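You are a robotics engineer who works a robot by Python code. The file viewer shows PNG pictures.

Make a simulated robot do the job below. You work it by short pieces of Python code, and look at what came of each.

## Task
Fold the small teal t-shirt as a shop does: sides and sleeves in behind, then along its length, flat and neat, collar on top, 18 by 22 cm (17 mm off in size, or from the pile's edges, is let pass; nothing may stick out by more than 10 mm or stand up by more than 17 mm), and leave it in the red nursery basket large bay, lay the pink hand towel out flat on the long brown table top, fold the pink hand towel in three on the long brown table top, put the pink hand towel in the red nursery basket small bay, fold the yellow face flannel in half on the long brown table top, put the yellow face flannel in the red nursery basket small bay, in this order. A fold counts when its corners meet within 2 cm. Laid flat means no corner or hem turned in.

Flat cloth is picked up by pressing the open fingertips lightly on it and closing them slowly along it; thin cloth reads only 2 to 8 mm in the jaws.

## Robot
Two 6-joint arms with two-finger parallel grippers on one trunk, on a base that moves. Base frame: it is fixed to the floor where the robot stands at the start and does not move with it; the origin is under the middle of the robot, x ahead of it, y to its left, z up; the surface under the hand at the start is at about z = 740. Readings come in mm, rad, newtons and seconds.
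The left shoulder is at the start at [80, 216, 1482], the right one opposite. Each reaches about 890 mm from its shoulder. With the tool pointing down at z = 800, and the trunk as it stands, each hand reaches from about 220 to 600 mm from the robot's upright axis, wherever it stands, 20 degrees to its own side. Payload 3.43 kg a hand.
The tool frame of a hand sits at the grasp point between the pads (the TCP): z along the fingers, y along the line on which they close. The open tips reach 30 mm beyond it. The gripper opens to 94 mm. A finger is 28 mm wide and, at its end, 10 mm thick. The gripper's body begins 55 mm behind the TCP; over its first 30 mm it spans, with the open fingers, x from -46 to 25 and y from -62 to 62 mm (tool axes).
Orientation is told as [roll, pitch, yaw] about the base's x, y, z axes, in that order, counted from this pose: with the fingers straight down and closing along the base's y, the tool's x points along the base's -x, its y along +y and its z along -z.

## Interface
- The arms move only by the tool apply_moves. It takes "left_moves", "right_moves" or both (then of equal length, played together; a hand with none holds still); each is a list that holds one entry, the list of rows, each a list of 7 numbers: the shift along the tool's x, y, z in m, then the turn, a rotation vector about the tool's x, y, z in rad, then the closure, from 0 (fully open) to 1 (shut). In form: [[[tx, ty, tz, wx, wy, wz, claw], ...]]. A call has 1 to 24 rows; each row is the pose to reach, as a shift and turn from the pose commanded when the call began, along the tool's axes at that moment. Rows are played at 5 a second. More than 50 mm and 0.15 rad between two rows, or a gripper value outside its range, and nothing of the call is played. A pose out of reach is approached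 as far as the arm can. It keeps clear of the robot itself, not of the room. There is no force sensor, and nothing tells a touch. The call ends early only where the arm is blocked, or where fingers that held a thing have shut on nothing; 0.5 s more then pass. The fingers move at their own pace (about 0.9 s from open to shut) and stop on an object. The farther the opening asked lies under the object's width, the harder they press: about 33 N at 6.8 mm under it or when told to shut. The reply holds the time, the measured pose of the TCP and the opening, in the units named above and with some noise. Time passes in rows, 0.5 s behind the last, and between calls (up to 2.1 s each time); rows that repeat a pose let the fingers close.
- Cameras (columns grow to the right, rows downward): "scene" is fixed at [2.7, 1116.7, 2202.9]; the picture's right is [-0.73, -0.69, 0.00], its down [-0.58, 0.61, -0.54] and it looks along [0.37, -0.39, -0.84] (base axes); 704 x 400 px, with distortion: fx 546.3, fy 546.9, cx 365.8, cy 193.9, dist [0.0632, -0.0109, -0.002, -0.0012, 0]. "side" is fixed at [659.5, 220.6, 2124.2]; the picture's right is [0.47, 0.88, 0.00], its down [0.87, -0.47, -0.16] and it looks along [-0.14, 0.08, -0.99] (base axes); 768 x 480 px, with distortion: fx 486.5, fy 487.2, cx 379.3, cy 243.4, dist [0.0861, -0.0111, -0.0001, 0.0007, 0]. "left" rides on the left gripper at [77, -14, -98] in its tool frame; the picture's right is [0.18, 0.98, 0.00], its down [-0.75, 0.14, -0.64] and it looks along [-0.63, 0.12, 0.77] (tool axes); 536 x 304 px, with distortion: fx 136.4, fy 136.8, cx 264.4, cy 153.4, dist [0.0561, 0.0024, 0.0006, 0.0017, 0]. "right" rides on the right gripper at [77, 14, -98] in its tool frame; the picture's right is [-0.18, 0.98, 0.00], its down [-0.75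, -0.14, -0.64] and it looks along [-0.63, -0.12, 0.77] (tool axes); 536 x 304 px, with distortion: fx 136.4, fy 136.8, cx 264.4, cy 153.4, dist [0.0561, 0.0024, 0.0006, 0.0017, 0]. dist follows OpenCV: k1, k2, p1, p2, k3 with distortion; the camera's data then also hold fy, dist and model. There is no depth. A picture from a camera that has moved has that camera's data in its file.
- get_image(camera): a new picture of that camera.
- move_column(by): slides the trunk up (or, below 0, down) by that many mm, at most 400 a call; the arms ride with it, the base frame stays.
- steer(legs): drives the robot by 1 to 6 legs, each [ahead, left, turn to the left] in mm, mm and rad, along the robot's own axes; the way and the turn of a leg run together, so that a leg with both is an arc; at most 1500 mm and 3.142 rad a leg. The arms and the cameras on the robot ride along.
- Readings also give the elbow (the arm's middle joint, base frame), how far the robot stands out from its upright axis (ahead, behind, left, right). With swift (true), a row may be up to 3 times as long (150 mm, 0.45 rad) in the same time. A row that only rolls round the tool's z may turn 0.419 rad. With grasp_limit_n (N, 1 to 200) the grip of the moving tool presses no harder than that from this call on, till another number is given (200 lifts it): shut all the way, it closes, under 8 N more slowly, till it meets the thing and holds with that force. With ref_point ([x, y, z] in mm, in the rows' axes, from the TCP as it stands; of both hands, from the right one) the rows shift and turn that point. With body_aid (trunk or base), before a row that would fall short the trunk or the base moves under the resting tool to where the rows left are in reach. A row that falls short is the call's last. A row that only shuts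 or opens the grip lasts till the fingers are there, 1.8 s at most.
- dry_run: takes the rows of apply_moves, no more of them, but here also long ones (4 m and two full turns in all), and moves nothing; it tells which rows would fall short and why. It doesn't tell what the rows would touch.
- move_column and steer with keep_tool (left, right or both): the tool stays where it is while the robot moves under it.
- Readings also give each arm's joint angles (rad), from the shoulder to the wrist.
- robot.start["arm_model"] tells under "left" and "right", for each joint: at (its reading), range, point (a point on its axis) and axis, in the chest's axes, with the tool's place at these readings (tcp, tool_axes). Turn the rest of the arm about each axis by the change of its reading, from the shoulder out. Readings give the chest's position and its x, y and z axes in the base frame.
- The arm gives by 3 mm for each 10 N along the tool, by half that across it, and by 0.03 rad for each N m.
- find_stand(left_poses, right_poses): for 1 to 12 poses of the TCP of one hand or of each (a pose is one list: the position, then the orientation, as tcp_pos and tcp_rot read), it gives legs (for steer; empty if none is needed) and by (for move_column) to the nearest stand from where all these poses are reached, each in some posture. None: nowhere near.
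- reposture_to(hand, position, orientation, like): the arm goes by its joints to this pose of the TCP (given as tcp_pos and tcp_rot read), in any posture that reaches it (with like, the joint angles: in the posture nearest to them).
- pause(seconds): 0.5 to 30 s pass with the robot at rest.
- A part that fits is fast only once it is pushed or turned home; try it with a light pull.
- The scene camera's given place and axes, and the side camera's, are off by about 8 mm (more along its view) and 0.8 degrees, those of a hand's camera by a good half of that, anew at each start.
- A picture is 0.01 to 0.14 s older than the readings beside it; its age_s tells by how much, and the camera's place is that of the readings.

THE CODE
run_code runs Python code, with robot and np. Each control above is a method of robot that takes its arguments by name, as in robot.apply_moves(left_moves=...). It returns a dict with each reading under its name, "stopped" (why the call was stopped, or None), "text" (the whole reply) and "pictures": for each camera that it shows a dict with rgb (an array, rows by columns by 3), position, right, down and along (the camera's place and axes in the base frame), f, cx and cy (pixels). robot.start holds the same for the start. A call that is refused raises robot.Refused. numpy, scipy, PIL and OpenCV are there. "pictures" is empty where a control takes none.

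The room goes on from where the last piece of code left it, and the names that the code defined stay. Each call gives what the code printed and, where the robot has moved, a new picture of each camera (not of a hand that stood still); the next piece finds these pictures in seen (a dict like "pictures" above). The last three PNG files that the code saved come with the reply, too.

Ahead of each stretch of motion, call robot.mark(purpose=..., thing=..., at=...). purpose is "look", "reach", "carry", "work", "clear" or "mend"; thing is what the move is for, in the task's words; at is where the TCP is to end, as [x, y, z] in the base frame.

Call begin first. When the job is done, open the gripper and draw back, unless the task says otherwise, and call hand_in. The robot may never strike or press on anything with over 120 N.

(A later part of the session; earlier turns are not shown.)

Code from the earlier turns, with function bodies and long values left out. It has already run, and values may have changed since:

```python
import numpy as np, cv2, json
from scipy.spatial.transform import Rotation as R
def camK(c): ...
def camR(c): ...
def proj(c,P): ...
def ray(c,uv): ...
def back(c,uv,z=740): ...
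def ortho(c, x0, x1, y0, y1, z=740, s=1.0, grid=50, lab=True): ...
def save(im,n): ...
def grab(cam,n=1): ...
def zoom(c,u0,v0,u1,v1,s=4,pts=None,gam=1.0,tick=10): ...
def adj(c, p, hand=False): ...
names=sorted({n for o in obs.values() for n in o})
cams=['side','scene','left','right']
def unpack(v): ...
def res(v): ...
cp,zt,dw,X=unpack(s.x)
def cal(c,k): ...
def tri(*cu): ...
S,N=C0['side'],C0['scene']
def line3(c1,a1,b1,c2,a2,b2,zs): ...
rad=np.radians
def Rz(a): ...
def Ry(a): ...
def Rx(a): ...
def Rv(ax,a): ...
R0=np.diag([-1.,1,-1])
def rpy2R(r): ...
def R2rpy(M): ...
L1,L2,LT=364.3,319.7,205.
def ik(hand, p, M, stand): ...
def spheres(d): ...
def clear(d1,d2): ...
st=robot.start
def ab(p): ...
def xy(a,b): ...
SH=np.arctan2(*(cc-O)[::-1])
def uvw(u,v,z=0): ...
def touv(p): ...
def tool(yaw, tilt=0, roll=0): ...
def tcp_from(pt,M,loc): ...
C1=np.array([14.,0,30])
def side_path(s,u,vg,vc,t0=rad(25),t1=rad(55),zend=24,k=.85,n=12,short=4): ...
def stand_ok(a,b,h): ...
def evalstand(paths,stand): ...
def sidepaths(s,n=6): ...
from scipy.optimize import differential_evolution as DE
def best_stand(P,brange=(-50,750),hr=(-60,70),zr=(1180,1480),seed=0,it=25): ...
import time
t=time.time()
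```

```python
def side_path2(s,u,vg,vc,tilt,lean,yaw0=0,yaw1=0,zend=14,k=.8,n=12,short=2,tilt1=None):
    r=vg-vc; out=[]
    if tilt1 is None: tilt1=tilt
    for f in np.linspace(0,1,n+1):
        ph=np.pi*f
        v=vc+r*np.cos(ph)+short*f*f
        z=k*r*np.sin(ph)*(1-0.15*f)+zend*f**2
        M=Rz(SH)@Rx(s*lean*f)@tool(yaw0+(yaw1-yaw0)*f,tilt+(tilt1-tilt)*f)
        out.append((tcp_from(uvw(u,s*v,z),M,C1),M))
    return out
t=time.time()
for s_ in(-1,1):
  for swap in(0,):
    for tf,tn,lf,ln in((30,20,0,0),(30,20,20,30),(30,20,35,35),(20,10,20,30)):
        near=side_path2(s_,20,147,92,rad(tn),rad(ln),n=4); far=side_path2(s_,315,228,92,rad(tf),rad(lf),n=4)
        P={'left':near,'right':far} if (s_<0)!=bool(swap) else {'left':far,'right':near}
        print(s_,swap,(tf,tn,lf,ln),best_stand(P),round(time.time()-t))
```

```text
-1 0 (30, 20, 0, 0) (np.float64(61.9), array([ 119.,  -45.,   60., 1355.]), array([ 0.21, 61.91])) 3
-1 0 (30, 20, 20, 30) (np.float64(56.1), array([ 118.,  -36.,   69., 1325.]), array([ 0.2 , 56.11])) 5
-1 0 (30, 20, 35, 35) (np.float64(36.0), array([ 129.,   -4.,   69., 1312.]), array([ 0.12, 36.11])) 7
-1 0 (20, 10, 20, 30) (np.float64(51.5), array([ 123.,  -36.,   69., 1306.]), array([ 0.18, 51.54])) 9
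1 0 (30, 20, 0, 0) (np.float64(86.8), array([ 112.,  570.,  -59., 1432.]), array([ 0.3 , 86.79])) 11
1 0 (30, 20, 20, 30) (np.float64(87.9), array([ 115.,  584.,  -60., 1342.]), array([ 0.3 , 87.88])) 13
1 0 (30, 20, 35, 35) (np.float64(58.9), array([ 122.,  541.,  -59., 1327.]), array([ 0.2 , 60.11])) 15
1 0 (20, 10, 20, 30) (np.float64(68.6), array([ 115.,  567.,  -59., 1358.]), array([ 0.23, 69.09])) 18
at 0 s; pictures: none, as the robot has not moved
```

```python
for s_,hr in((-1,(30,40)),(-1,(40,50)),(-1,(50,60)),(1,(-25,-15)),(1,(-35,-25)),(1,(-45,-35))):
    near=side_path2(s_,18,135,92,rad(15),rad(30),n=4); far=side_path2(s_,322,216,92,rad(28),rad(22),n=4)
    P={'left':near,'right':far} if (s_<0) else {'left':far,'right':near}
    print(s_,hr,best_stand(P,hr=hr))
from scipy.interpolate import PchipInterpolator
from scipy.spatial.transform import Slerp
HANDS=('left','right')
CMD={h:[np.array(st[h+'_tcp_pos']),rpy2R(st[h+'_tcp_rot']),94.] for h in HANDS}
LAST=st
def stand_now(r=None):
    r=r or LAST; c=r['chest position']; ax=np.array(r['chest axes'])
    return (c[0],c[1],np.arctan2(ax[0][1],ax[0][0]),c[2])
def sync(r=None,hands=HANDS):
    r=r or LAST
    for h in hands: CMD[h][0]=np.array(r[h+'_tcp_pos'],float); CMD[h][1]=rpy2R(r[h+'_tcp_rot'])
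def report(r):
    print('t',r['time'],'stopped',r['stopped'],'stand',np.round(stand_now(r),3))
    for h in HANDS:
        p=np.array(r[h+'_tcp_pos']); M=rpy2R(r[h+'_tcp_rot'])
        print(' ',h,p,'err',(p-CMD[h][0]).round(1),R.from_matrix(M@CMD[h][1].T).as_rotvec().round(3),'w',r[h+'_gripper_width'],'q',r[h+'_joint angles'])
def ang(A,B): return np.linalg.norm(R.from_matrix(A.T@B).as_rotvec())
def mkrows(h,poses,start=None):
    p0,M0,_=start or CMD[h]
    return [[*(M0.T@(np.asarray(p)-p0)/1000),*R.from_matrix(M0.T@M).as_rotvec(),float(np.clip(1-w/94.,0,1))] for p,M,w in poses]
def pad(T):
    n=max(len(v) for v in T.values())
    return {h:list(v)+[v[-1]]*(n-len(v)) for h,v in T.items()},n
def check(T,stand=None,start=None,verbose=False):
    stand=stand or stand_now(); T,n=pad(T); start=start or CMD; mg={h:9 for h in HANDS}; cl=999; stp=0; sa=0; prev={h:start[h] for h in HANDS}
    for i in range(n):
        d={};line=[]
        for h in HANDS:
            cur=T[h][i] if h in T else start[h]
            q,m,d[h]=ik(h,np.asarray(cur[0]),cur[1],stand); mg[h]=min(mg[h],round(m,2)); line+=[q.round(2),round(m,2)]
            stp=max(stp,np.linalg.norm(np.asarray(cur[0])-prev[h][0])); sa=max(sa,ang(cur[1],prev[h][1])); prev[h]=cur
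        c=clear(d['left'],d['right']); cl=min(cl,c)
        if verbose: print(i,*line,round(c))
    print('rows',n,'margin',{h:float(v) for h,v in mg.items()},'clear',round(cl),'step',round(stp,1),round(sa,3))
def dry(T):
    T,n=pad(T); r=robot.dry_run(**{h+'_moves':[mkrows(h,T[h][:24])] for h in T}); print(r['text'])
def go(T,**kw):
    global LAST
    T,n=pad(T); k=int(np.ceil(n/24)); sz=int(np.ceil(n/k))
    for i in range(0,n,sz):
        r=robot.apply_moves(**{h+'_moves':[mkrows(h,T[h][i:i+sz])] for h in T},**kw); LAST=r
        for h in T: e=T[h][i:i+sz][-1]; CMD[h]=[np.array(e[0],float),e[1],e[2]]
        if r['stopped']: print(r['text']); break
    report(r); return r
def ease(n,a=0.25):
    t=(np.arange(n)+.5)/n; v=np.minimum(1,np.minimum(t,1-t)/a+0.25); s=np.cumsum(v); return s/s[-1]
def path(wps,n,knots=None,a=0.25):
    # smooth path through (p,M,w) waypoints, n rows, first waypoint = start
    P=np.array([w[0] for w in wps],float); Rs=R.from_matrix(np.array([w[1] for w in wps])); Wd=np.array([w[2] for w in wps],float)
    if knots is None:
        d=[max(np.linalg.norm(P[i+1]-P[i]),330*ang(wps[i][1],wps[i+1][1]),1) for i in range(len(P)-1)]
        knots=np.r_[0,np.cumsum(d)]/np.sum(d)
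    f=PchipInterpolator(knots,P); sl=Slerp(knots,Rs); s=np.clip(ease(n,a),0,knots[-1])
    return [(f(x),sl(x).as_matrix(),float(np.interp(x,knots,Wd))) for x in s]
def body(r):
    global LAST
    LAST=r; sync(r); report(r); print(r['robot x, y, heading'],r['trunk travel left (down, up)'])
def leg_to(x,y,h):
    sx,sy,sh,_=stand_now(); d=Rz(-sh)[:2,:2]@np.array([x-sx,y-sy]); dh=h-sh
    return d,dh
```

```text
-1 (30, 40) (np.float64(49.1), array([ 133.,   82.,   39., 1315.]), array([ 0.16, 49.49]))
-1 (40, 50) (np.float64(53.5), array([ 126.,   47.,   49., 1319.]), array([ 0.18, 53.71]))
-1 (50, 60) (np.float64(56.3), array([ 121.,   -2.,   60., 1315.]), array([ 0.19, 56.28]))
1 (-25, -15) (np.float64(70.2), array([ 113.,  436.,  -25., 1330.]), array([ 0.24, 70.24]))
1 (-35, -25) (np.float64(75.9), array([ 109.,  487.,  -35., 1324.]), array([ 0.25, 75.91]))
1 (-45, -35) (np.float64(80.6), array([ 108.,  513.,  -45., 1343.]), array([ 0.27, 80.57]))
at 0 s; pictures: none, as the robot has not moved
```

```python
def arc_leg(x,y,h):
    d,dh=leg_to(x,y,h)
    if abs(dh)<1e-4: return [float(d[0]),float(d[1]),0.]
    V=np.array([[np.sin(dh),-(1-np.cos(dh))],[1-np.cos(dh),np.sin(dh)]])/dh
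    v=np.linalg.solve(V,d); return [float(v[0]),float(v[1]),float(dh)]
def arc_check(leg):
    sx,sy,sh,_=stand_now(); p=np.array([sx,sy]); h=sh; o=[]
    for i in range(40):
        p=p+Rz(h+leg[2]/80)[:2,:2]@np.array(leg[:2])/40; h+=leg[2]/40; o.append(stand_ok(*ab(p),h))
    print('end',ab(p).round(),round(np.degrees(h)),'min cord clearance',round(min(o)))
tgt=(*xy(126,90),rad(36))
near=side_path2(-1,18,135,92,rad(15),rad(30),n=8); far=side_path2(-1,322,216,92,rad(28),rad(22),n=8)
print(evalstand({'left':near,'right':far},(*tgt,1315)))
leg=arc_leg(*tgt); print(leg); arc_check(leg)
robot.mark(purpose='reach',thing='small teal t-shirt',at=[float(v) for v in far[0][0]])
body(robot.steer(legs=[leg]))
```

```text
(np.float64(0.11035309405740994), np.float64(47.16730179839695))
[144.25066032391848, 62.28312769718201, 0.6283185307179586]
end [126.  90.] 36 min cord clearance 44
t 2.3 stopped None stand [ 117.     101.6      0.623 1482.1  ]
  left [ 165.7  643.2 1009.2] err [0. 0. 0.] [0. 0. 0.] w 94.0 q [0.618, -0.014, 0.0, 2.0, 0.002, -1.986, -0.616]
  right [ 519.4  463.3 1075.8] err [0. 0. 0.] [0. 0. 0.] w 94.0 q [-0.539, 0.562, 0.0, 1.393, 0.0, -1.953, 0.539]
[117.6, 103.3, 0.622] [-814.0, 26.0]
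at 2 s; pictures: scene, right, left, side
```

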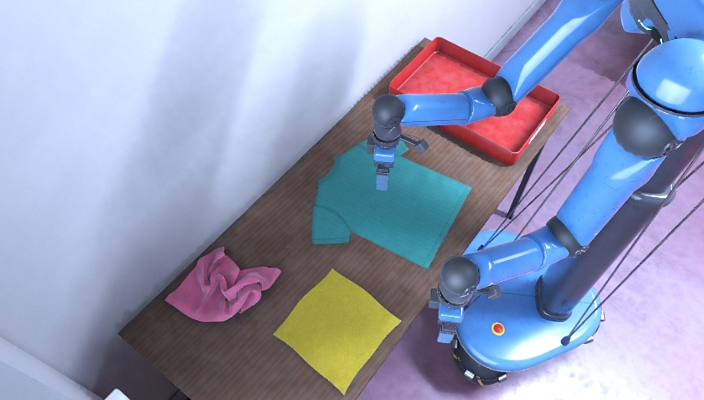

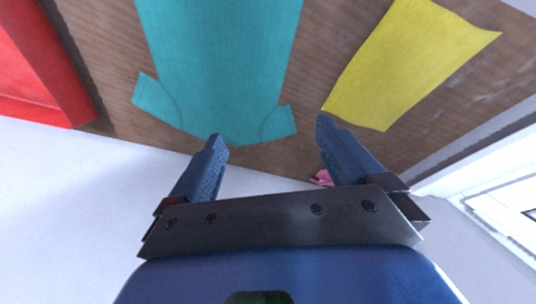

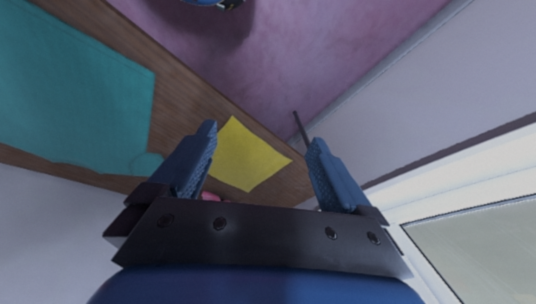

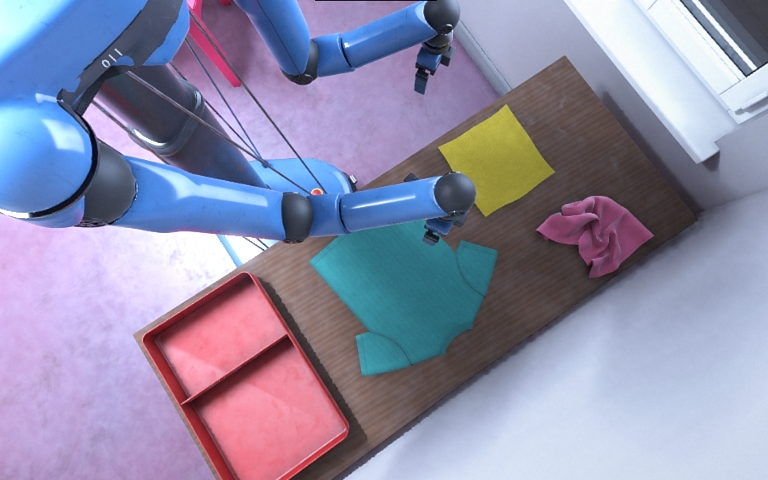

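```python
A1={k:grab(k,4) for k in cams}
print('stool leg',back(S,[(239,85)],0),ab(back(S,[(239,85)],0)))
print(back(S,[(190,20),(200,10)],450))
keys=[n for n in names if n not in('wL','wR','es')]
XP=np.array([X[n] for n in keys])
save(zoom(A1['right'],80,0,520,200,3.6,pts=proj(cal(A1['right'],'right'),XP)),'a.png')
save(zoom(A1['left'],0,0,340,230,4.5,pts=proj(cal(A1['left'],'left'),XP),gam=.7),'b.png')
```

```text
stool leg [[-614.98   202.576    0.   ]] [[-591.498  263.377]]
[[-652.562  160.21   450.   ]
 [-672.103  209.82   450.   ]]
at 2 s; pictures: a.png, b.png
```

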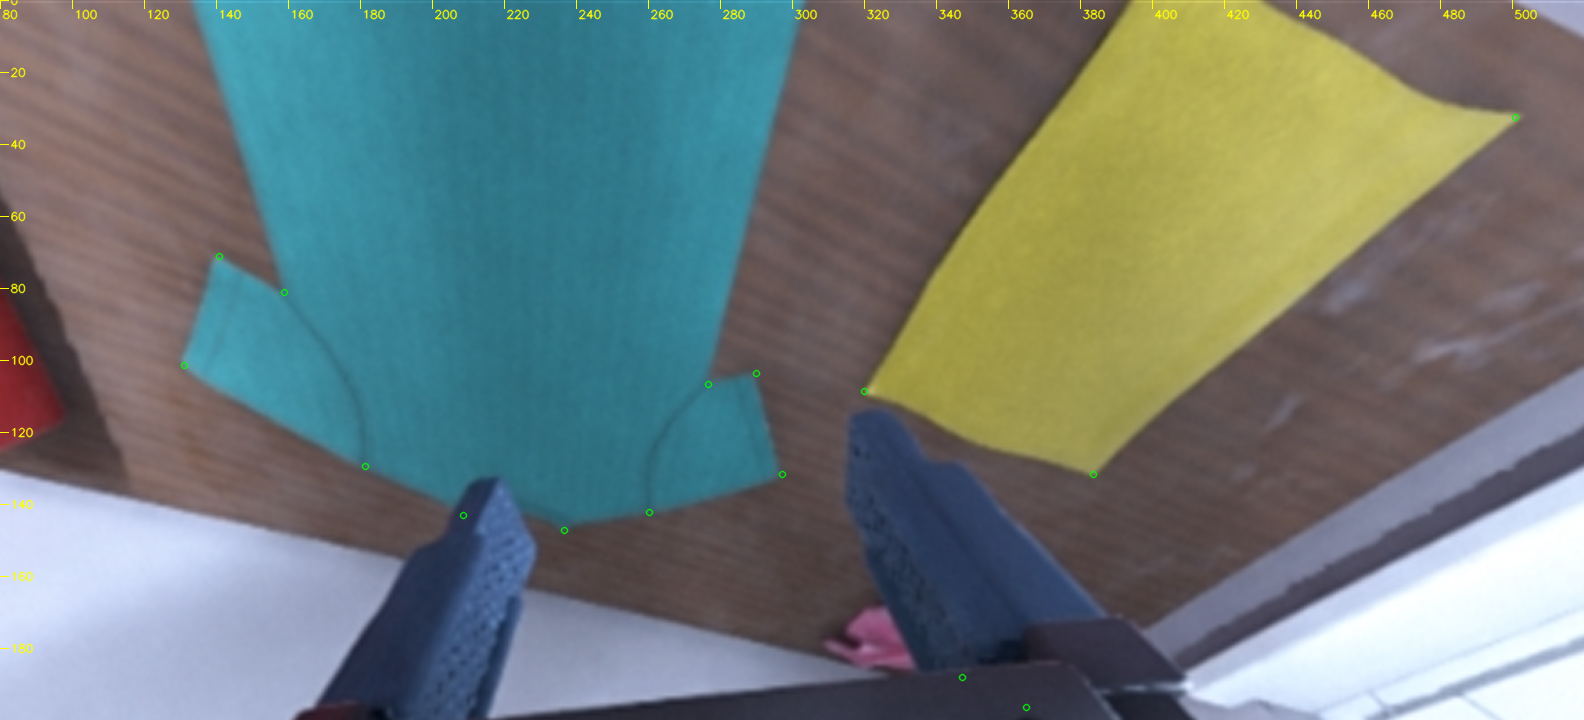

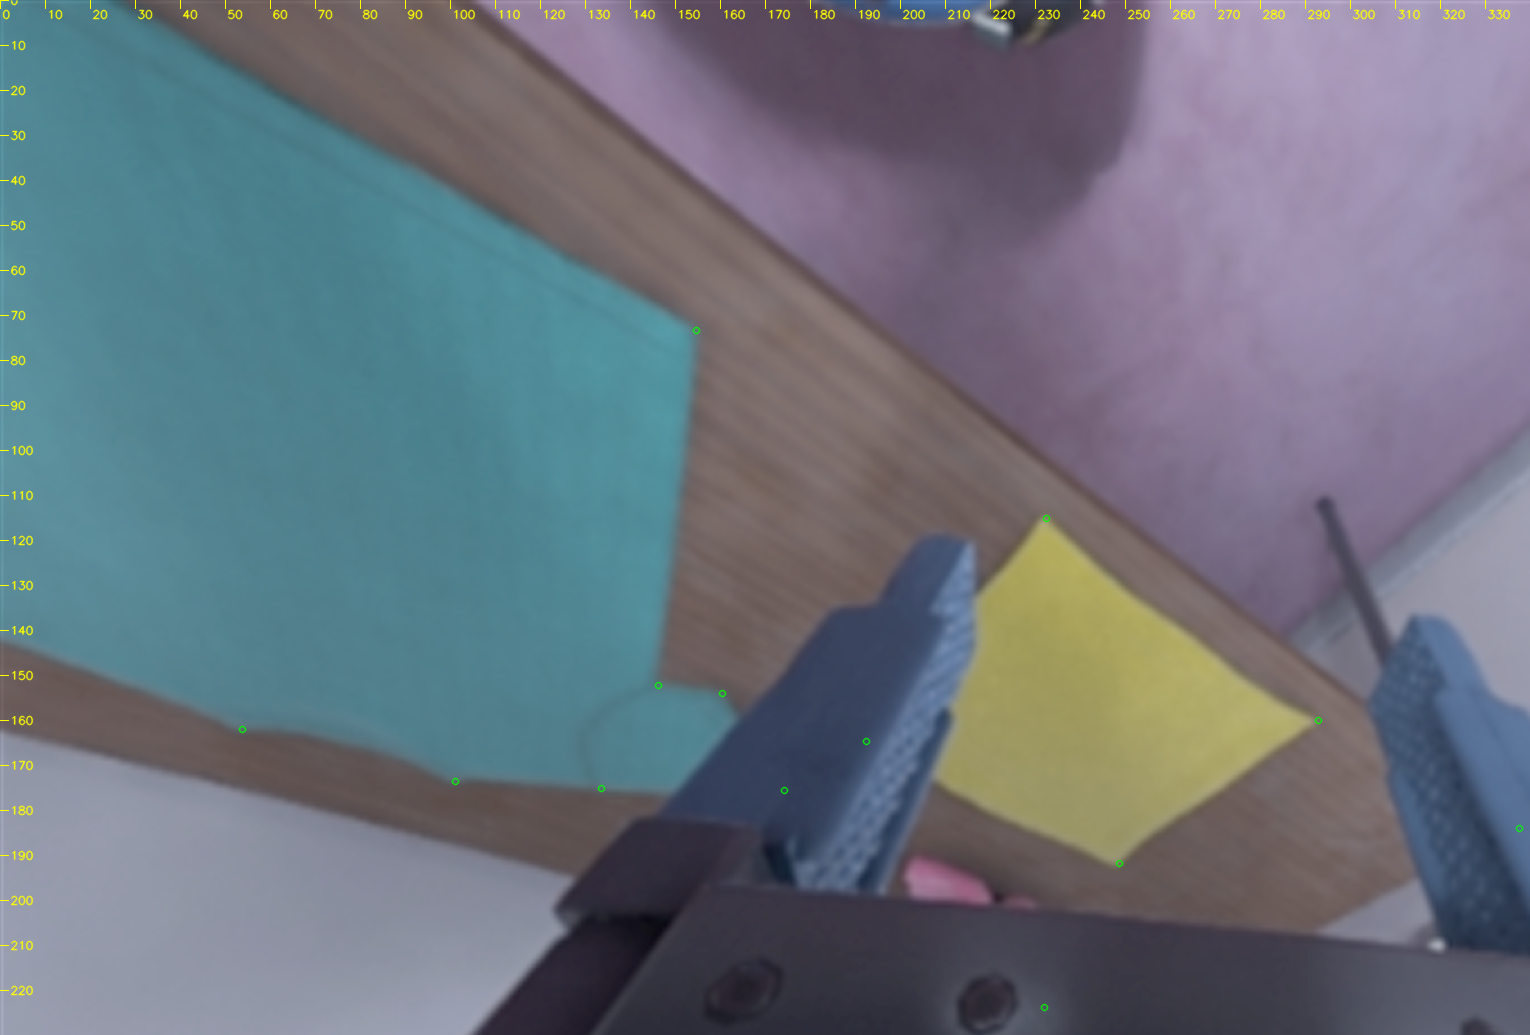

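```python
def pick_pose(s,u,v,tilt,z=0,yaw=0):
    M=tool(SH+yaw,tilt); return tcp_from(uvw(u,s*v,z),M,C1),M
ZT=745.
pn,Mn=pick_pose(-1,15,146,rad(15),40); pf,Mf=pick_pose(-1,322,229,rad(28),40)
robot.mark(purpose='reach',thing='small teal t-shirt',at=[float(v) for v in pf])
body(robot.move_column(by=-160))
l0=tuple(CMD['left']); r0=tuple(CMD['right'])
Mmid=Slerp([0,1],R.from_matrix([l0[1],Mn]))(.5).as_matrix()
T={'left':path([l0,(np.array([385,440,850.]),Mmid,60),(pn,Mn,26)],18),'right':path([r0,(pf,Mf,30)],14)}
check(T,verbose=True); dry(T)
```

```text
t 4.8 stopped None stand [ 117.4    103.8      0.623 1321.8  ]
  left [166.2 644.9 849.1] err [0. 0. 0.] [0. 0. 0.] w 94.0 q [0.618, -0.012, 0.0, 2.002, 0.002, -1.99, -0.616]
  right [519.6 464.8 916.1] err [0. 0. 0.] [0. 0. 0.] w 94.0 q [-0.541, 0.562, 0.0, 1.396, 0.0, -1.957, 0.539]
[117.7, 103.6, 0.622] [-654.0, 186.0]
0 [ 0.58 -0.02  2.01  0.01 -1.99 -0.58] 0.02 [-0.52  0.54  1.43 -0.01 -1.95  0.53] 0.05 261
1 [ 0.5  -0.03  2.02  0.01 -1.98 -0.52] 0.03 [-0.5   0.49  1.49 -0.03 -1.94  0.52] 0.06 252
2 [ 0.41 -0.04  2.03  0.02 -1.97 -0.44] 0.04 [-0.45  0.43  1.56 -0.06 -1.92  0.5 ] 0.08 243
3 [ 0.28 -0.05  2.04  0.03 -1.95 -0.34] 0.05 [-0.41  0.37  1.63 -0.08 -1.89  0.47] 0.11 227
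4 [ 0.17 -0.05  2.04  0.03 -1.94 -0.24] 0.07 [-0.36  0.31  1.68 -0.1  -1.86  0.45] 0.15 214
5 [ 0.05 -0.05  2.04  0.03 -1.92 -0.15] 0.09 [-0.3   0.26  1.72 -0.11 -1.81  0.42] 0.2 204
6 [-0.05 -0.04  2.04  0.02 -1.9  -0.07] 0.11 [-0.25  0.22  1.76 -0.13 -1.76  0.4 ] 0.25 194
7 [-0.16 -0.05  2.04  0.01 -1.88  0.  ] 0.13 [-0.18  0.17  1.78 -0.13 -1.7   0.37] 0.31 187
8 [-0.25 -0.05  2.04  0.   -1.86  0.07] 0.14 [-0.12  0.13  1.8  -0.14 -1.63  0.34] 0.38 183
9 [-0.35 -0.07  2.06 -0.01 -1.84  0.14] 0.16 [-0.05  0.1   1.8  -0.13 -1.56  0.31] 0.45 183
10 [-0.46 -0.08  2.06 -0.02 -1.82  0.22] 0.19 [ 0.02  0.08  1.8  -0.13 -1.49  0.28] 0.52 182
11 [-0.57 -0.08  2.05 -0.04 -1.79  0.3 ] 0.21 [ 0.09  0.06  1.79 -0.12 -1.41  0.25] 0.59 167
12 [-0.68 -0.08  2.03 -0.07 -1.77  0.38] 0.24 [ 0.14  0.05  1.77 -0.11 -1.36  0.23] 0.65 147
13 [-0.8  -0.06  2.   -0.09 -1.74  0.46] 0.27 [ 0.17  0.04  1.76 -0.1  -1.33  0.22] 0.68 119
14 [-0.92 -0.04  1.95 -0.12 -1.71  0.55] 0.3 [ 0.17  0.04  1.76 -0.1  -1.33  0.22] 0.68 87
15 [-1.01 -0.02  1.91 -0.15 -1.69  0.62] 0.32 [ 0.17  0.04  1.76 -0.1  -1.33  0.22] 0.68 62
16 [-1.07  0.    1.87 -0.16 -1.67  0.67] 0.33 [ 0.17  0.04  1.76 -0.1  -1.33  0.22] 0.68 45
17 [-1.11  0.01  1.85 -0.17 -1.66  0.7 ] 0.34 [ 0.17  0.04  1.76 -0.1  -1.33  0.22] 0.68 36
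rows 18 margin {'left': 0.02, 'right': 0.05} clear 36 step 41.4 0.051
left hand would fall short: row 17, 18 (row 17: the arm would meet the robot's body; short by 12.0 mm and 0.017 rad; no clear posture reaches the last pose from here; it does with the base 0.0 mm ahead and -100.0 to the left; it does with the tool turned by [-0.262, -0.436, -0.087] rad about the base axes; with body_aid the robot looks for a place from which the rows are in reach)
at 5 s; pictures: scene, right, left, side
```

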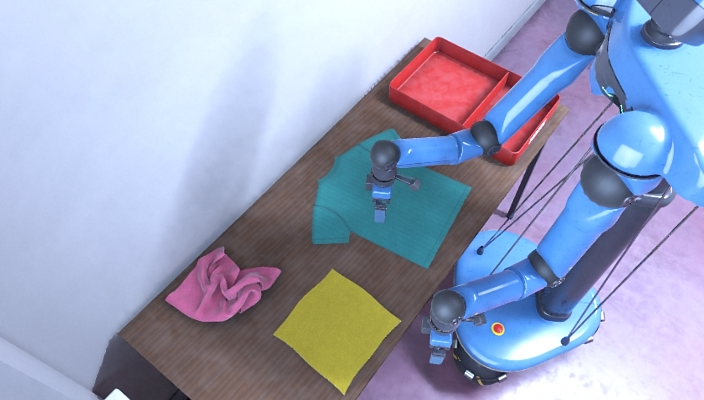

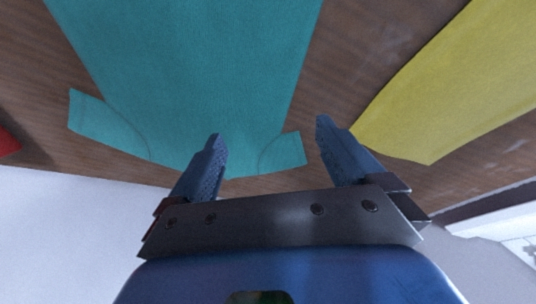

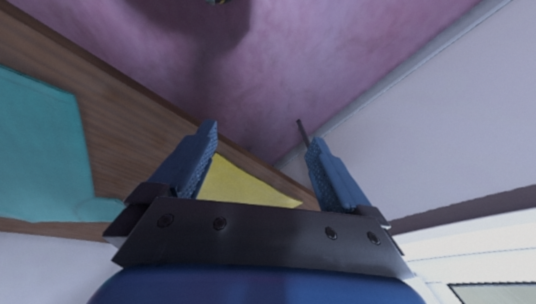

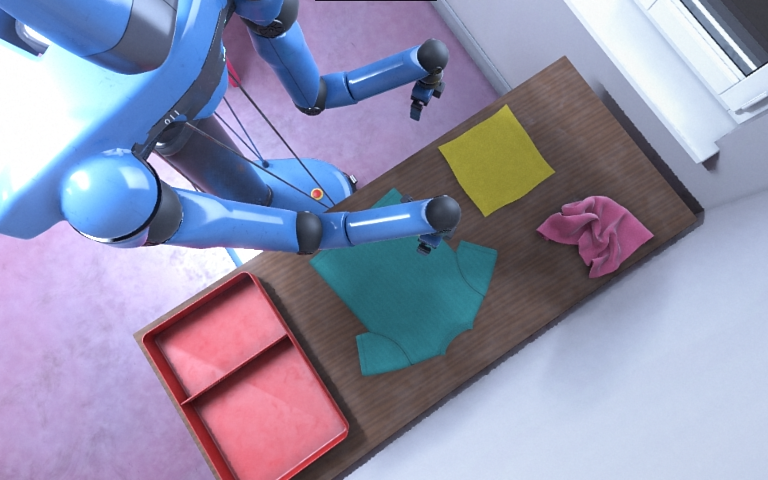

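```python
A2={k:grab(k,4) for k in ('left','right')}
def trial(tn,tf,yn=0,yf=0,rollf=0):
    pn,Mn=pick_pose(-1,15,146,rad(tn),40,rad(yn)); pf,Mf=pick_pose(-1,322,229,rad(tf),40,rad(yf))
    pn0,_=pick_pose(-1,15,146,rad(tn),0,rad(yn)); pf0,_=pick_pose(-1,322,229,rad(tf),0,rad(yf))
    Mmid=Slerp([0,1],R.from_matrix([l0[1],Mn]))(.5).as_matrix()
    T={'left':path([l0,(np.array([385,440,850.]),Mmid,60),(pn,Mn,26)],18)+[(pn0,Mn,26)],'right':path([r0,(pf,Mf,30)],18)+[(pf0,Mf,30)]}
    print('--',tn,tf,yn,yf); check(T); dry(T)
for a in((0,28),(5,28),(15,15),(15,28,0,-25),(25,28),(0,10),(15,28,25,0)): trial(*a)
```

```text
-- 0 28 0 0
rows 19 margin {'left': 0.02, 'right': 0.05} clear 29 step 41.0 0.04
left hand would fall short: row 18, 19 (row 18: the arm would meet the robot's body; short by 9.0 mm and 0.0 rad; no clear posture reaches the last pose from here; it does with the base -71.0 mm ahead and -71.0 to the left and the trunk moved by 150.0; it does with the tool turned by [-0.506, -0.122, 0.0] rad about the base axes; with body_aid the robot looks for a place from which the rows are in reach)
-- 5 28 0 0
rows 19 margin {'left': 0.02, 'right': 0.05} clear 33 step 41.1 0.04
left hand would fall short: row 17, 18, 19 (row 17: the arm would meet the robot's body; short by 8.0 mm and 0.0 rad; no clear posture reaches the last pose from here; it does with the base -71.0 mm ahead and -71.0 to the left and the trunk moved by 150.0; it does with the tool turned by [-0.506, -0.122, -0.052] rad about the base axes; with body_aid the robot looks for a place from which the rows are in reach)
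-- 15 15 0 0
rows 19 margin {'left': 0.02, 'right': 0.05} clear 43 step 41.4 0.031
left hand would fall short: row 17, 18, 19 (row 17: the arm would meet the robot's body; short by 12.0 mm and 0.017 rad; no clear posture reaches the last pose from here; it does with the base 0.0 mm ahead and -100.0 to the left; it does with the tool turned by [-0.489, -0.122, -0.14] rad about the base axes; with body_aid the robot looks for a place from which the rows are in reach)
-- 15 28 0 -25
rows 19 margin {'left': 0.02, 'right': 0.05} clear 25 step 41.4 0.061
left hand would fall short: row 17, 18, 19 (row 17: the arm would meet the robot's body; short by 12.0 mm and 0.017 rad; no clear posture reaches the last pose from here; it does with the base 0.0 mm ahead and -100.0 to the left; it does with the tool turned by [-0.489, -0.122, -0.14] rad about the base axes; with body_aid the robot looks for a place from which the rows are in reach)
-- 25 28 0 0
rows 19 margin {'left': 0.02, 'right': 0.05} clear 40 step 41.8 0.04
left hand would fall short: row 16, 17, 18, 19 (row 16: the arm would meet the robot's body; short by 12.0 mm and 0.017 rad; no clear posture reaches the last pose from here; it does with the base 0.0 mm ahead and -100.0 to the left; it does with the tool turned by [-0.454, -0.105, -0.227] rad about the base axes; with body_aid the robot looks for a place from which the rows are in reach)
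-- 0 10 0 0
rows 19 margin {'left': 0.02, 'right': 0.05} clear 34 step 41.0 0.027
left hand would fall short: row 18, 19 (row 18: the arm would meet the robot's body; short by 9.0 mm and 0.0 rad; no clear posture reaches the last pose from here; it does with the base -71.0 mm ahead and -71.0 to the left and the trunk moved by 150.0; it does with the tool turned by [-0.506, -0.122, 0.0] rad about the base axes; with body_aid the robot looks for a place from which the rows are in reach)
-- 15 28 25 0
rows 19 margin {'left': 0.02, 'right': 0.05} clear 21 step 41.3 0.04
left hand would fall short: row 17, 18, 19 (row 17: the arm would meet the robot's body; short by 24.0 mm and 0.017 rad; no clear posture reaches the last pose from here; it does with the base -71.0 mm ahead and -71.0 to the left and the trunk moved by 150.0; it does with the tool turned by [-0.401, -0.314, -0.14] rad about the base axes; with body_aid the robot looks for a place from which the rows are in reach)
at 5 s; pictures: scene, side
```

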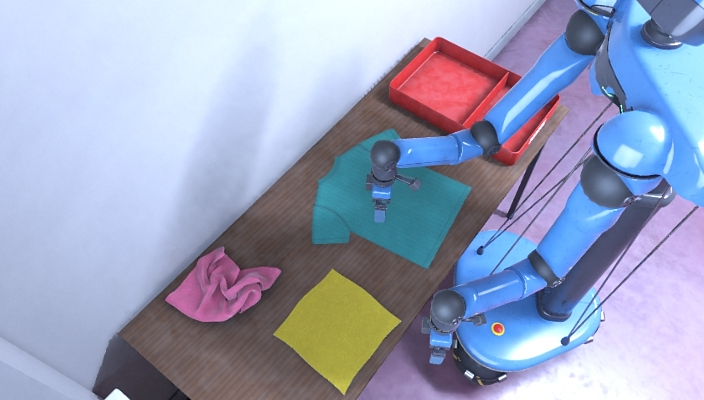

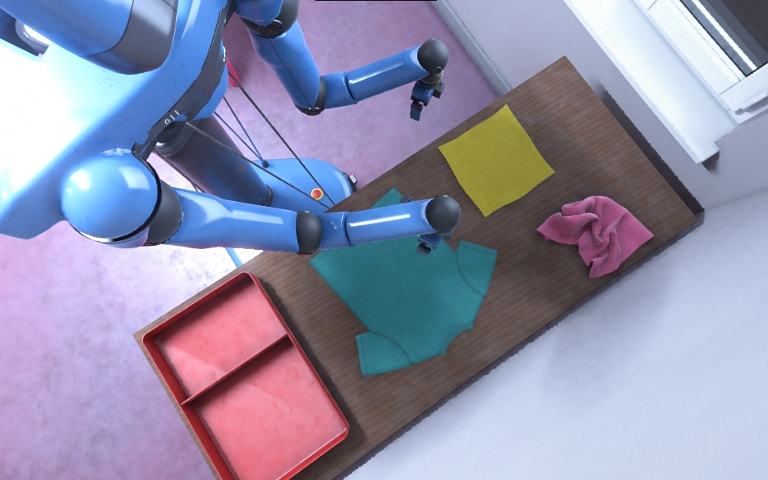

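```python
for tn,yn in((0,0),(5,0),(15,0),(25,0),(15,25)):
    pn,Mn=pick_pose(-1,15,146,rad(tn),40,rad(yn))
    Mmid=Slerp([0,1],R.from_matrix([l0[1],Mn]))(.5).as_matrix()
    TL=path([l0,(np.array([385,440,850.]),Mmid,60),(pn,Mn,26)],18)
    dr=ik('right',r0[0],r0[1],stand_now())[2]
    print(tn,yn,[(i+1,round(clear(ik('left',TL[i][0],TL[i][1],stand_now())[2],dr))) for i in range(13,18)])
```

```text
0 0 [(14, -61), (15, -70), (16, -69), (17, -69), (18, -74)]
5 0 [(14, -59), (15, -71), (16, -74), (17, -77), (18, -71)]
15 0 [(14, -37), (15, -53), (16, -66), (17, -65), (18, -56)]
25 0 [(14, -13), (15, -26), (16, -32), (17, -26), (18, -18)]
15 25 [(14, -46), (15, -62), (16, -77), (17, -61), (18, -47)]
at 5 s; pictures: none, as the robot has not moved
```

```python
import re
def probe(h,r,zrel,q0s):
    sg=1 if h=='left' else -1
    x,y,hd,zs=stand_now(); Sh=np.array([x,y,zs])+Rz(hd)@np.array([79.7,sg*215.6,0])
    poses=[];qs=[]
    for q0 in q0s:
        yaw=hd+sg*q0; W=Sh+np.array([r*np.cos(yaw),r*np.sin(yaw),zrel]); M=tool(yaw,rad(25))
        poses.append((W+LT*M[:,2],M,94)); qs.append(ik(h,poses[-1][0],M,stand_now())[0])
    t=robot.dry_run(**{h+'_moves':[mkrows(h,poses)]})['text']
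    m=re.search(r'row (\d+)',t)
    return (qs[int(m.group(1))-1][:3].round(2),t[t.find('('):][:60]) if m else ('ok',qs[-1][:3].round(2))
for r_ in(250,300,350,400,480):
    for zr in(-300,-350,-430):
        print(r_,zr,probe('left',r_,zr,np.arange(-0.3,-1.5,-0.05)[:24]))
```

```text
250 -300 (array([-1.1 , -0.28,  2.15]), "(row 17: the arm would meet the robot's body; short by 6.0 m")
250 -350 (array([-1.1 , -0.29,  2.  ]), "(row 17: the arm would meet the robot's body; short by 6.0 m")
250 -430 (array([-1.1 , -0.27,  1.73]), "(row 17: the arm would meet the robot's body; short by 6.0 m")
300 -300 (array([-0.75, -0.14,  2.03]), '(row 10: the arm would meet the other arm; short by 10.0 mm ')
300 -350 (array([-0.9 , -0.16,  1.88]), '(row 13: the arm would meet the other arm; short by 19.0 mm ')
300 -430 (array([-1.1 , -0.14,  1.62]), "(row 17: the arm would meet the robot's body; short by 13.0 ")
350 -300 (array([-0.3 , -0.  ,  1.88]), '(row 1: the arm would meet the other arm; short by 14.0 mm a')
350 -350 (array([-0.7 , -0.02,  1.75]), '(row 9: the arm would meet the other arm; short by 25.0 mm a')
350 -430 (array([-1.05,  0.  ,  1.47]), "(row 16: the arm would meet the robot's body; short by 4.0 m")
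400 -300 (array([-0.3 ,  0.13,  1.72]), '(row 1: the arm would meet the other arm; short by 47.0 mm a')
400 -350 (array([-0.3 ,  0.12,  1.58]), '(row 1: the arm would meet the other arm; short by 18.0 mm a')
400 -430 (array([-1.  ,  0.15,  1.3 ]), "(row 15: the arm would meet the robot's body; short by 6.0 m")
480 -300 (array([-0.3 ,  0.36,  1.41]), '(row 1: the arm would meet the other arm; short by 120.0 mm ')
480 -350 (array([-0.3 ,  0.36,  1.26]), '(row 1: the arm would meet the other arm; short by 122.0 mm ')
480 -430 (array([-0.3 ,  0.42,  0.9 ]), '(row 1: the arm would meet the other arm; short by 122.0 mm ')
at 5 s; pictures: scene, side
```

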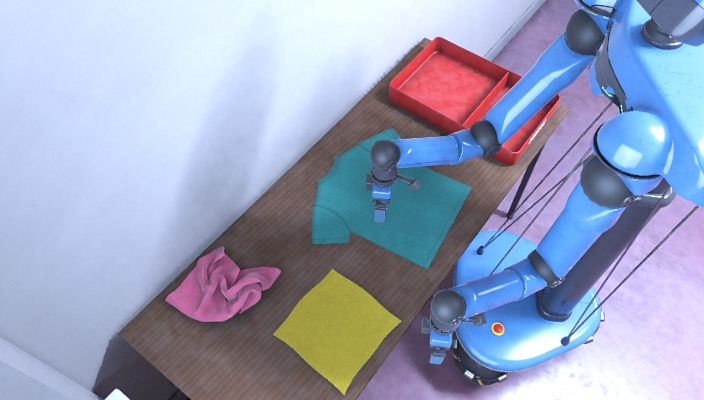

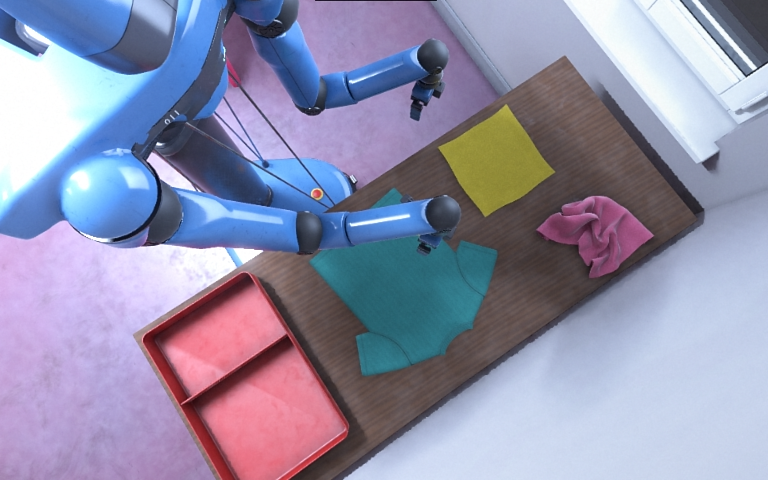

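```python
_ik0=ik
def ik(hand,p,M,stand):
    q,mg,d=_ik0(hand,p,M,stand)
    return q,min(mg,q[0]+1.04-0.5*np.clip(q[1],0,.6)),d
near=side_path2(-1,15,135,92,rad(15),rad(30),n=8); far=side_path2(-1,322,216,92,rad(28),rad(22),n=8)
near=[pick_pose(-1,15,146,rad(15),40),pick_pose(-1,15,146,rad(15),0)]+near; far=[pick_pose(-1,322,229,rad(28),40),pick_pose(-1,322,229,rad(28),0)]+far
P={'left':near,'right':far}
for a,b,hd in((126,40,36),(135,20,36),(135,0,36),(135,20,30),(135,0,42),(135,-20,42),(145,10,36),(135,-30,48)):
    print(a,b,hd,round(stand_ok(a,b,rad(hd))),np.round(evalstand(P,(*xy(a,b),rad(hd),1322)),2))
```

```text
126 40 36 44 [-0.15 56.68]
135 20 36 35 [-0.23 65.92]
135 0 36 35 [-0.33 73.8 ]
135 20 30 41 [-0.36 70.63]
135 0 42 28 [-0.19 68.55]
135 -20 42 28 [-0.29 76.5 ]
145 10 36 25 [-0.25 71.52]
135 -30 48 23 [-0.21 74.64]
at 5 s; pictures: none, as the robot has not moved
```

```python
for r_ in(400,450,500,550,580):
    for zr in(-250,-350):
        print(r_,zr,probe('right',r_,zr,np.arange(-0.3,-1.5,-0.05)[:24]))
check({h:[(p,M,0) for p,M in P[h]] for h in P},stand=(*xy(126,40),rad(36),1322),verbose=True)
```

```text
400 -250 (array([-1.  ,  0.17,  1.84]), "(row 15: the arm would meet the robot's body; short by 3.0 m")
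400 -350 (array([-1.  ,  0.12,  1.58]), "(row 15: the arm would meet the robot's body; short by 3.0 m")
450 -250 (array([-1.  ,  0.3 ,  1.66]), "(row 15: the arm would meet the robot's body; short by 3.0 m")
450 -350 (array([-1.  ,  0.26,  1.39]), "(row 15: the arm would meet the robot's body; short by 3.0 m")
500 -250 (array([-1.  ,  0.44,  1.45]), "(row 15: the arm would meet the robot's body; short by 4.0 m")
500 -350 (array([-1.  ,  0.42,  1.16]), "(row 15: the arm would meet the robot's body; short by 4.0 m")
550 -250 (array([-1.  ,  0.59,  1.2 ]), "(row 15: the arm would meet the robot's body; short by 4.0 m")
550 -350 (array([-1.  ,  0.61,  0.83]), "(row 15: the arm would meet the robot's body; short by 4.0 m")
580 -250 (array([-1.  ,  0.69,  1.01]), "(row 15: the arm would meet the robot's body; short by 4.0 m")
580 -350 (array([-1. ,  0.8,  0.5]), "(row 15: the arm would meet the robot's body; short by 22.0 ")
0 [-0.98 -0.05  1.92 -0.15 -1.65  0.57] 0.06 [ 0.05  0.1   1.69 -0.16 -1.33  0.34] 0.68 57
1 [-0.98 -0.06  1.8  -0.15 -1.52  0.59] 0.06 [ 0.05  0.09  1.57 -0.17 -1.21  0.36] 0.8 68
2 [-0.96 -0.08  1.82 -0.14 -1.52  0.56] 0.08 [ 0.02  0.11  1.56 -0.18 -1.21  0.39] 0.8 72
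3 [-0.91 -0.1   1.88 -0.07 -1.52  0.52] 0.13 [-0.02  0.13  1.64 -0.24 -1.34  0.4 ] 0.66 76
4 [-0.84 -0.13  1.94  0.   -1.52  0.47] 0.2 [-0.11  0.19  1.67 -0.3  -1.46  0.44] 0.55 74
5 [-0.75 -0.16  1.99  0.08 -1.51  0.4 ] 0.29 [-0.2   0.27  1.62 -0.38 -1.54  0.5 ] 0.47 72
6 [-0.65 -0.19  2.01  0.18 -1.5   0.31] 0.39 [-0.3   0.37  1.49 -0.44 -1.57  0.58] 0.44 72
7 [-0.54 -0.21  2.01  0.27 -1.49  0.22] 0.5 [-0.39  0.48  1.29 -0.5  -1.55  0.67] 0.41 75
8 [-0.44 -0.22  1.99  0.36 -1.48  0.13] 0.53 [-0.45  0.6   1.01 -0.55 -1.48  0.78] 0.29 78
9 [-0.36 -0.22  1.95  0.45 -1.46  0.05] 0.54 [-0.49  0.76  0.63 -0.6  -1.35  0.92] 0.04 90
10 [-0.3  -0.22  1.9   0.53 -1.45 -0.02] 0.56 [-0.51  0.92  0.23 -0.66 -1.19  1.07] -0.15 102
rows 11 margin {'left': 0.06, 'right': -0.15} clear 57 step 540.8 0.617
at 5 s; pictures: scene, side
```

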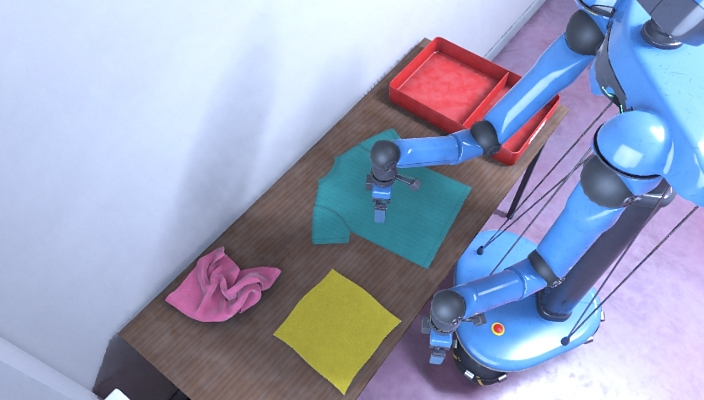

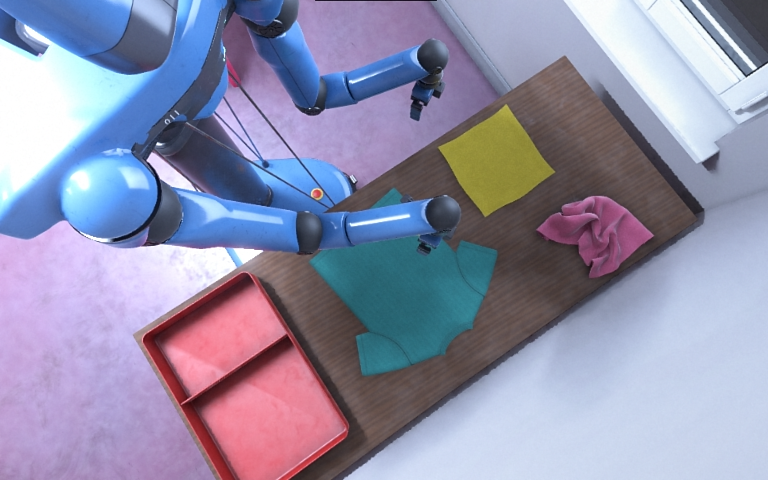

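```python
def ik(hand,p,M,stand):
    q,mg,d=_ik0(hand,p,M,stand)
    return q,min(mg,q[0]+np.interp(q[1],[-.15,0,.12],[1.07,1.035,.985])),d
for lf,t1 in((22,28),(22,40),(15,38)):
    near=side_path2(-1,15,135,92,rad(15),rad(30),n=4); far=side_path2(-1,322,216,92,rad(28),rad(lf),n=4,tilt1=rad(t1))
    near=[pick_pose(-1,15,146,rad(15),0)]+near; far=[pick_pose(-1,322,229,rad(28),0)]+far
    P={'left':near,'right':far}
    print(lf,t1,best_stand(P,brange=(-40,100),hr=(25,55),zr=(1321,1323)))
    for a,b,hd in((130,30,36),(135,15,40),(135,0,44)):
        print('  ',a,b,hd,round(stand_ok(a,b,rad(hd))),np.round(evalstand(P,(*xy(a,b),rad(hd),1322)),2))
```

```text
22 28 (np.float64(2.2), array([ 141.,  -11.,   52., 1321.]), array([ 0.01, 74.46]))
   130 30 36 40 [-0.19 73.55]
   135 15 40 30 [-0.16 76.95]
   135 0 44 26 [-0.14 78.28]
22 40 (np.float64(11.0), array([ 143.,    7.,   46., 1321.]), array([ 0.04, 50.45]))
   130 30 36 40 [-0.09 56.18]
   135 15 40 30 [-0.07 57.21]
   135 0 44 26 [-0.05 58.02]
15 38 (np.float64(24.0), array([ 141.,    3.,   43., 1321.]), array([ 0.08, 60.27]))
   130 30 36 40 [ 0.03 61.11]
   135 15 40 30 [ 0.05 60.68]
   135 0 44 26 [ 0.07 60.87]
at 5 s; pictures: none, as the robot has not moved
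```

```python
leg=arc_leg(*xy(137,4),rad(42.5)); print(leg); arc_check(leg)
pn,Mn=pick_pose(-1,15,146,rad(15),35); pf,Mf=pick_pose(-1,322,229,rad(28),35)
robot.mark(purpose='reach',thing='small teal t-shirt',at=[float(v) for v in pf])
body(robot.steer(legs=[leg]))
A3={k:grab(k,3) for k in ('left','right')}
l0=tuple(CMD['left']); r0=tuple(CMD['right'])
Mmid=Slerp([0,1],R.from_matrix([l0[1],Mn]))(.55).as_matrix()
T={'left':path([l0,(np.array([365,410,850.]),Mmid,60),(pn,Mn,26)],18),'right':path([r0,(pf,Mf,30)],13)}
check(T); dry(T)
```

```text
[-39.92428132824137, -78.49611577485824, 0.11886502918319375]
end [137.   4.] 43 min cord clearance 26
t 6.6 stopped None stand [ 136.6     17.3      0.744 1321.7  ]
  left [119.5 560.  848.3] err [0. 0. 0.] [0. 0. 0.] w 94.0 q [0.618, -0.014, 0.0, 2.0, 0.002, -1.988, -0.616]
  right [492.  424.  915.2] err [0. 0. 0.] [0. 0. 0.] w 94.0 q [-0.541, 0.562, 0.0, 1.396, 0.0, -1.955, 0.539]
[137.7, 16.0, 0.744] [-653.0, 187.0]
rows 18 margin {'left': 0.02, 'right': 0.06} clear 69 step 39.6 0.062
every row is in reach
at 7 s; pictures: scene, right, left, side
```

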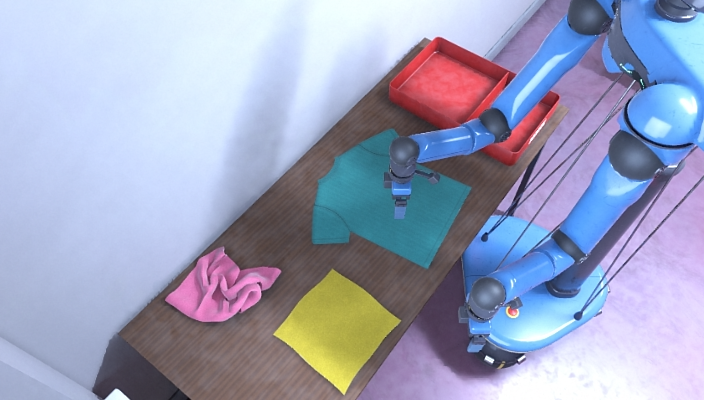

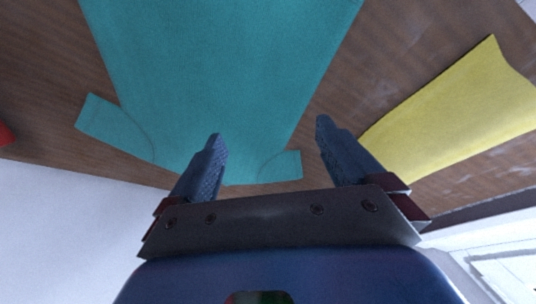

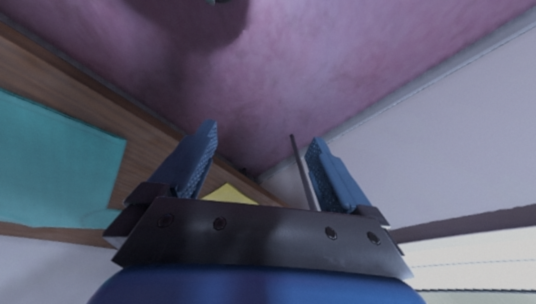

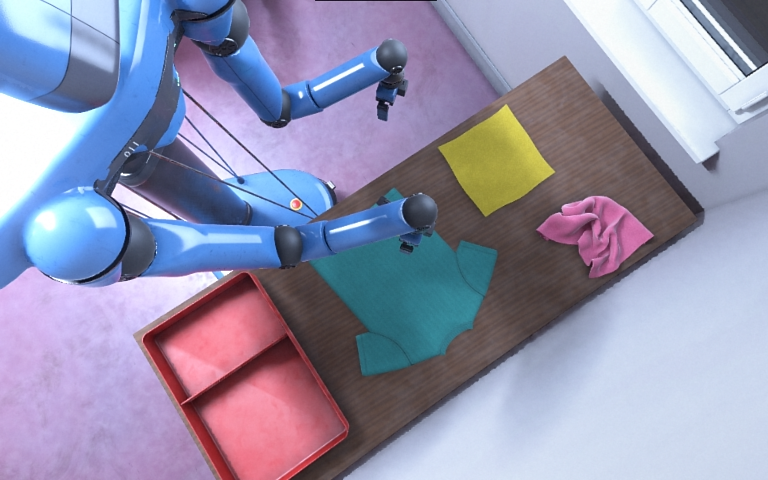

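```python
robot.mark(purpose='reach',thing='small teal t-shirt',at=[float(v) for v in pf])
r=go(T)
A4={k:grab(k,4) for k in ('left','right')}
def tips(h,w,p=None,M=None):
    p=CMD[h][0] if p is None else p; M=CMD[h][1] if M is None else M
    return np.array([p+M@np.array([x,s*(w/2+y),30]) for s in(-1,1) for x in(14,-14) for y in(0,10)])
for k,n in(('left','a.png'),('right','b.png')):
    c=cal(A4[k],k); save(zoom(A4[k],100,20,440,230,4.5,pts=np.r_[proj(c,XP),proj(c,tips(k,r[k+'_gripper_width']))],gam=.8),n)
```

```text
t 10.7 stopped None stand [ 136.8     16.9      0.744 1321.7  ]
  left [423.6 170.3 813.1] err [0.4 0.2 0.5] [0.005 0.001 0.003] w 26.0 q [-0.967, -0.058, 0.0, 1.913, -0.122, -1.621, 0.443]
  right [734.  160.4 813.4] err [ 0.1 -0.1  0.3] [ 0.003  0.    -0.001] w 29.2 q [0.099, 0.052, 0.0, 1.737, -0.188, -1.337, 0.408]
at 11 s; pictures: scene, right, left, side, a.png, b.png
```

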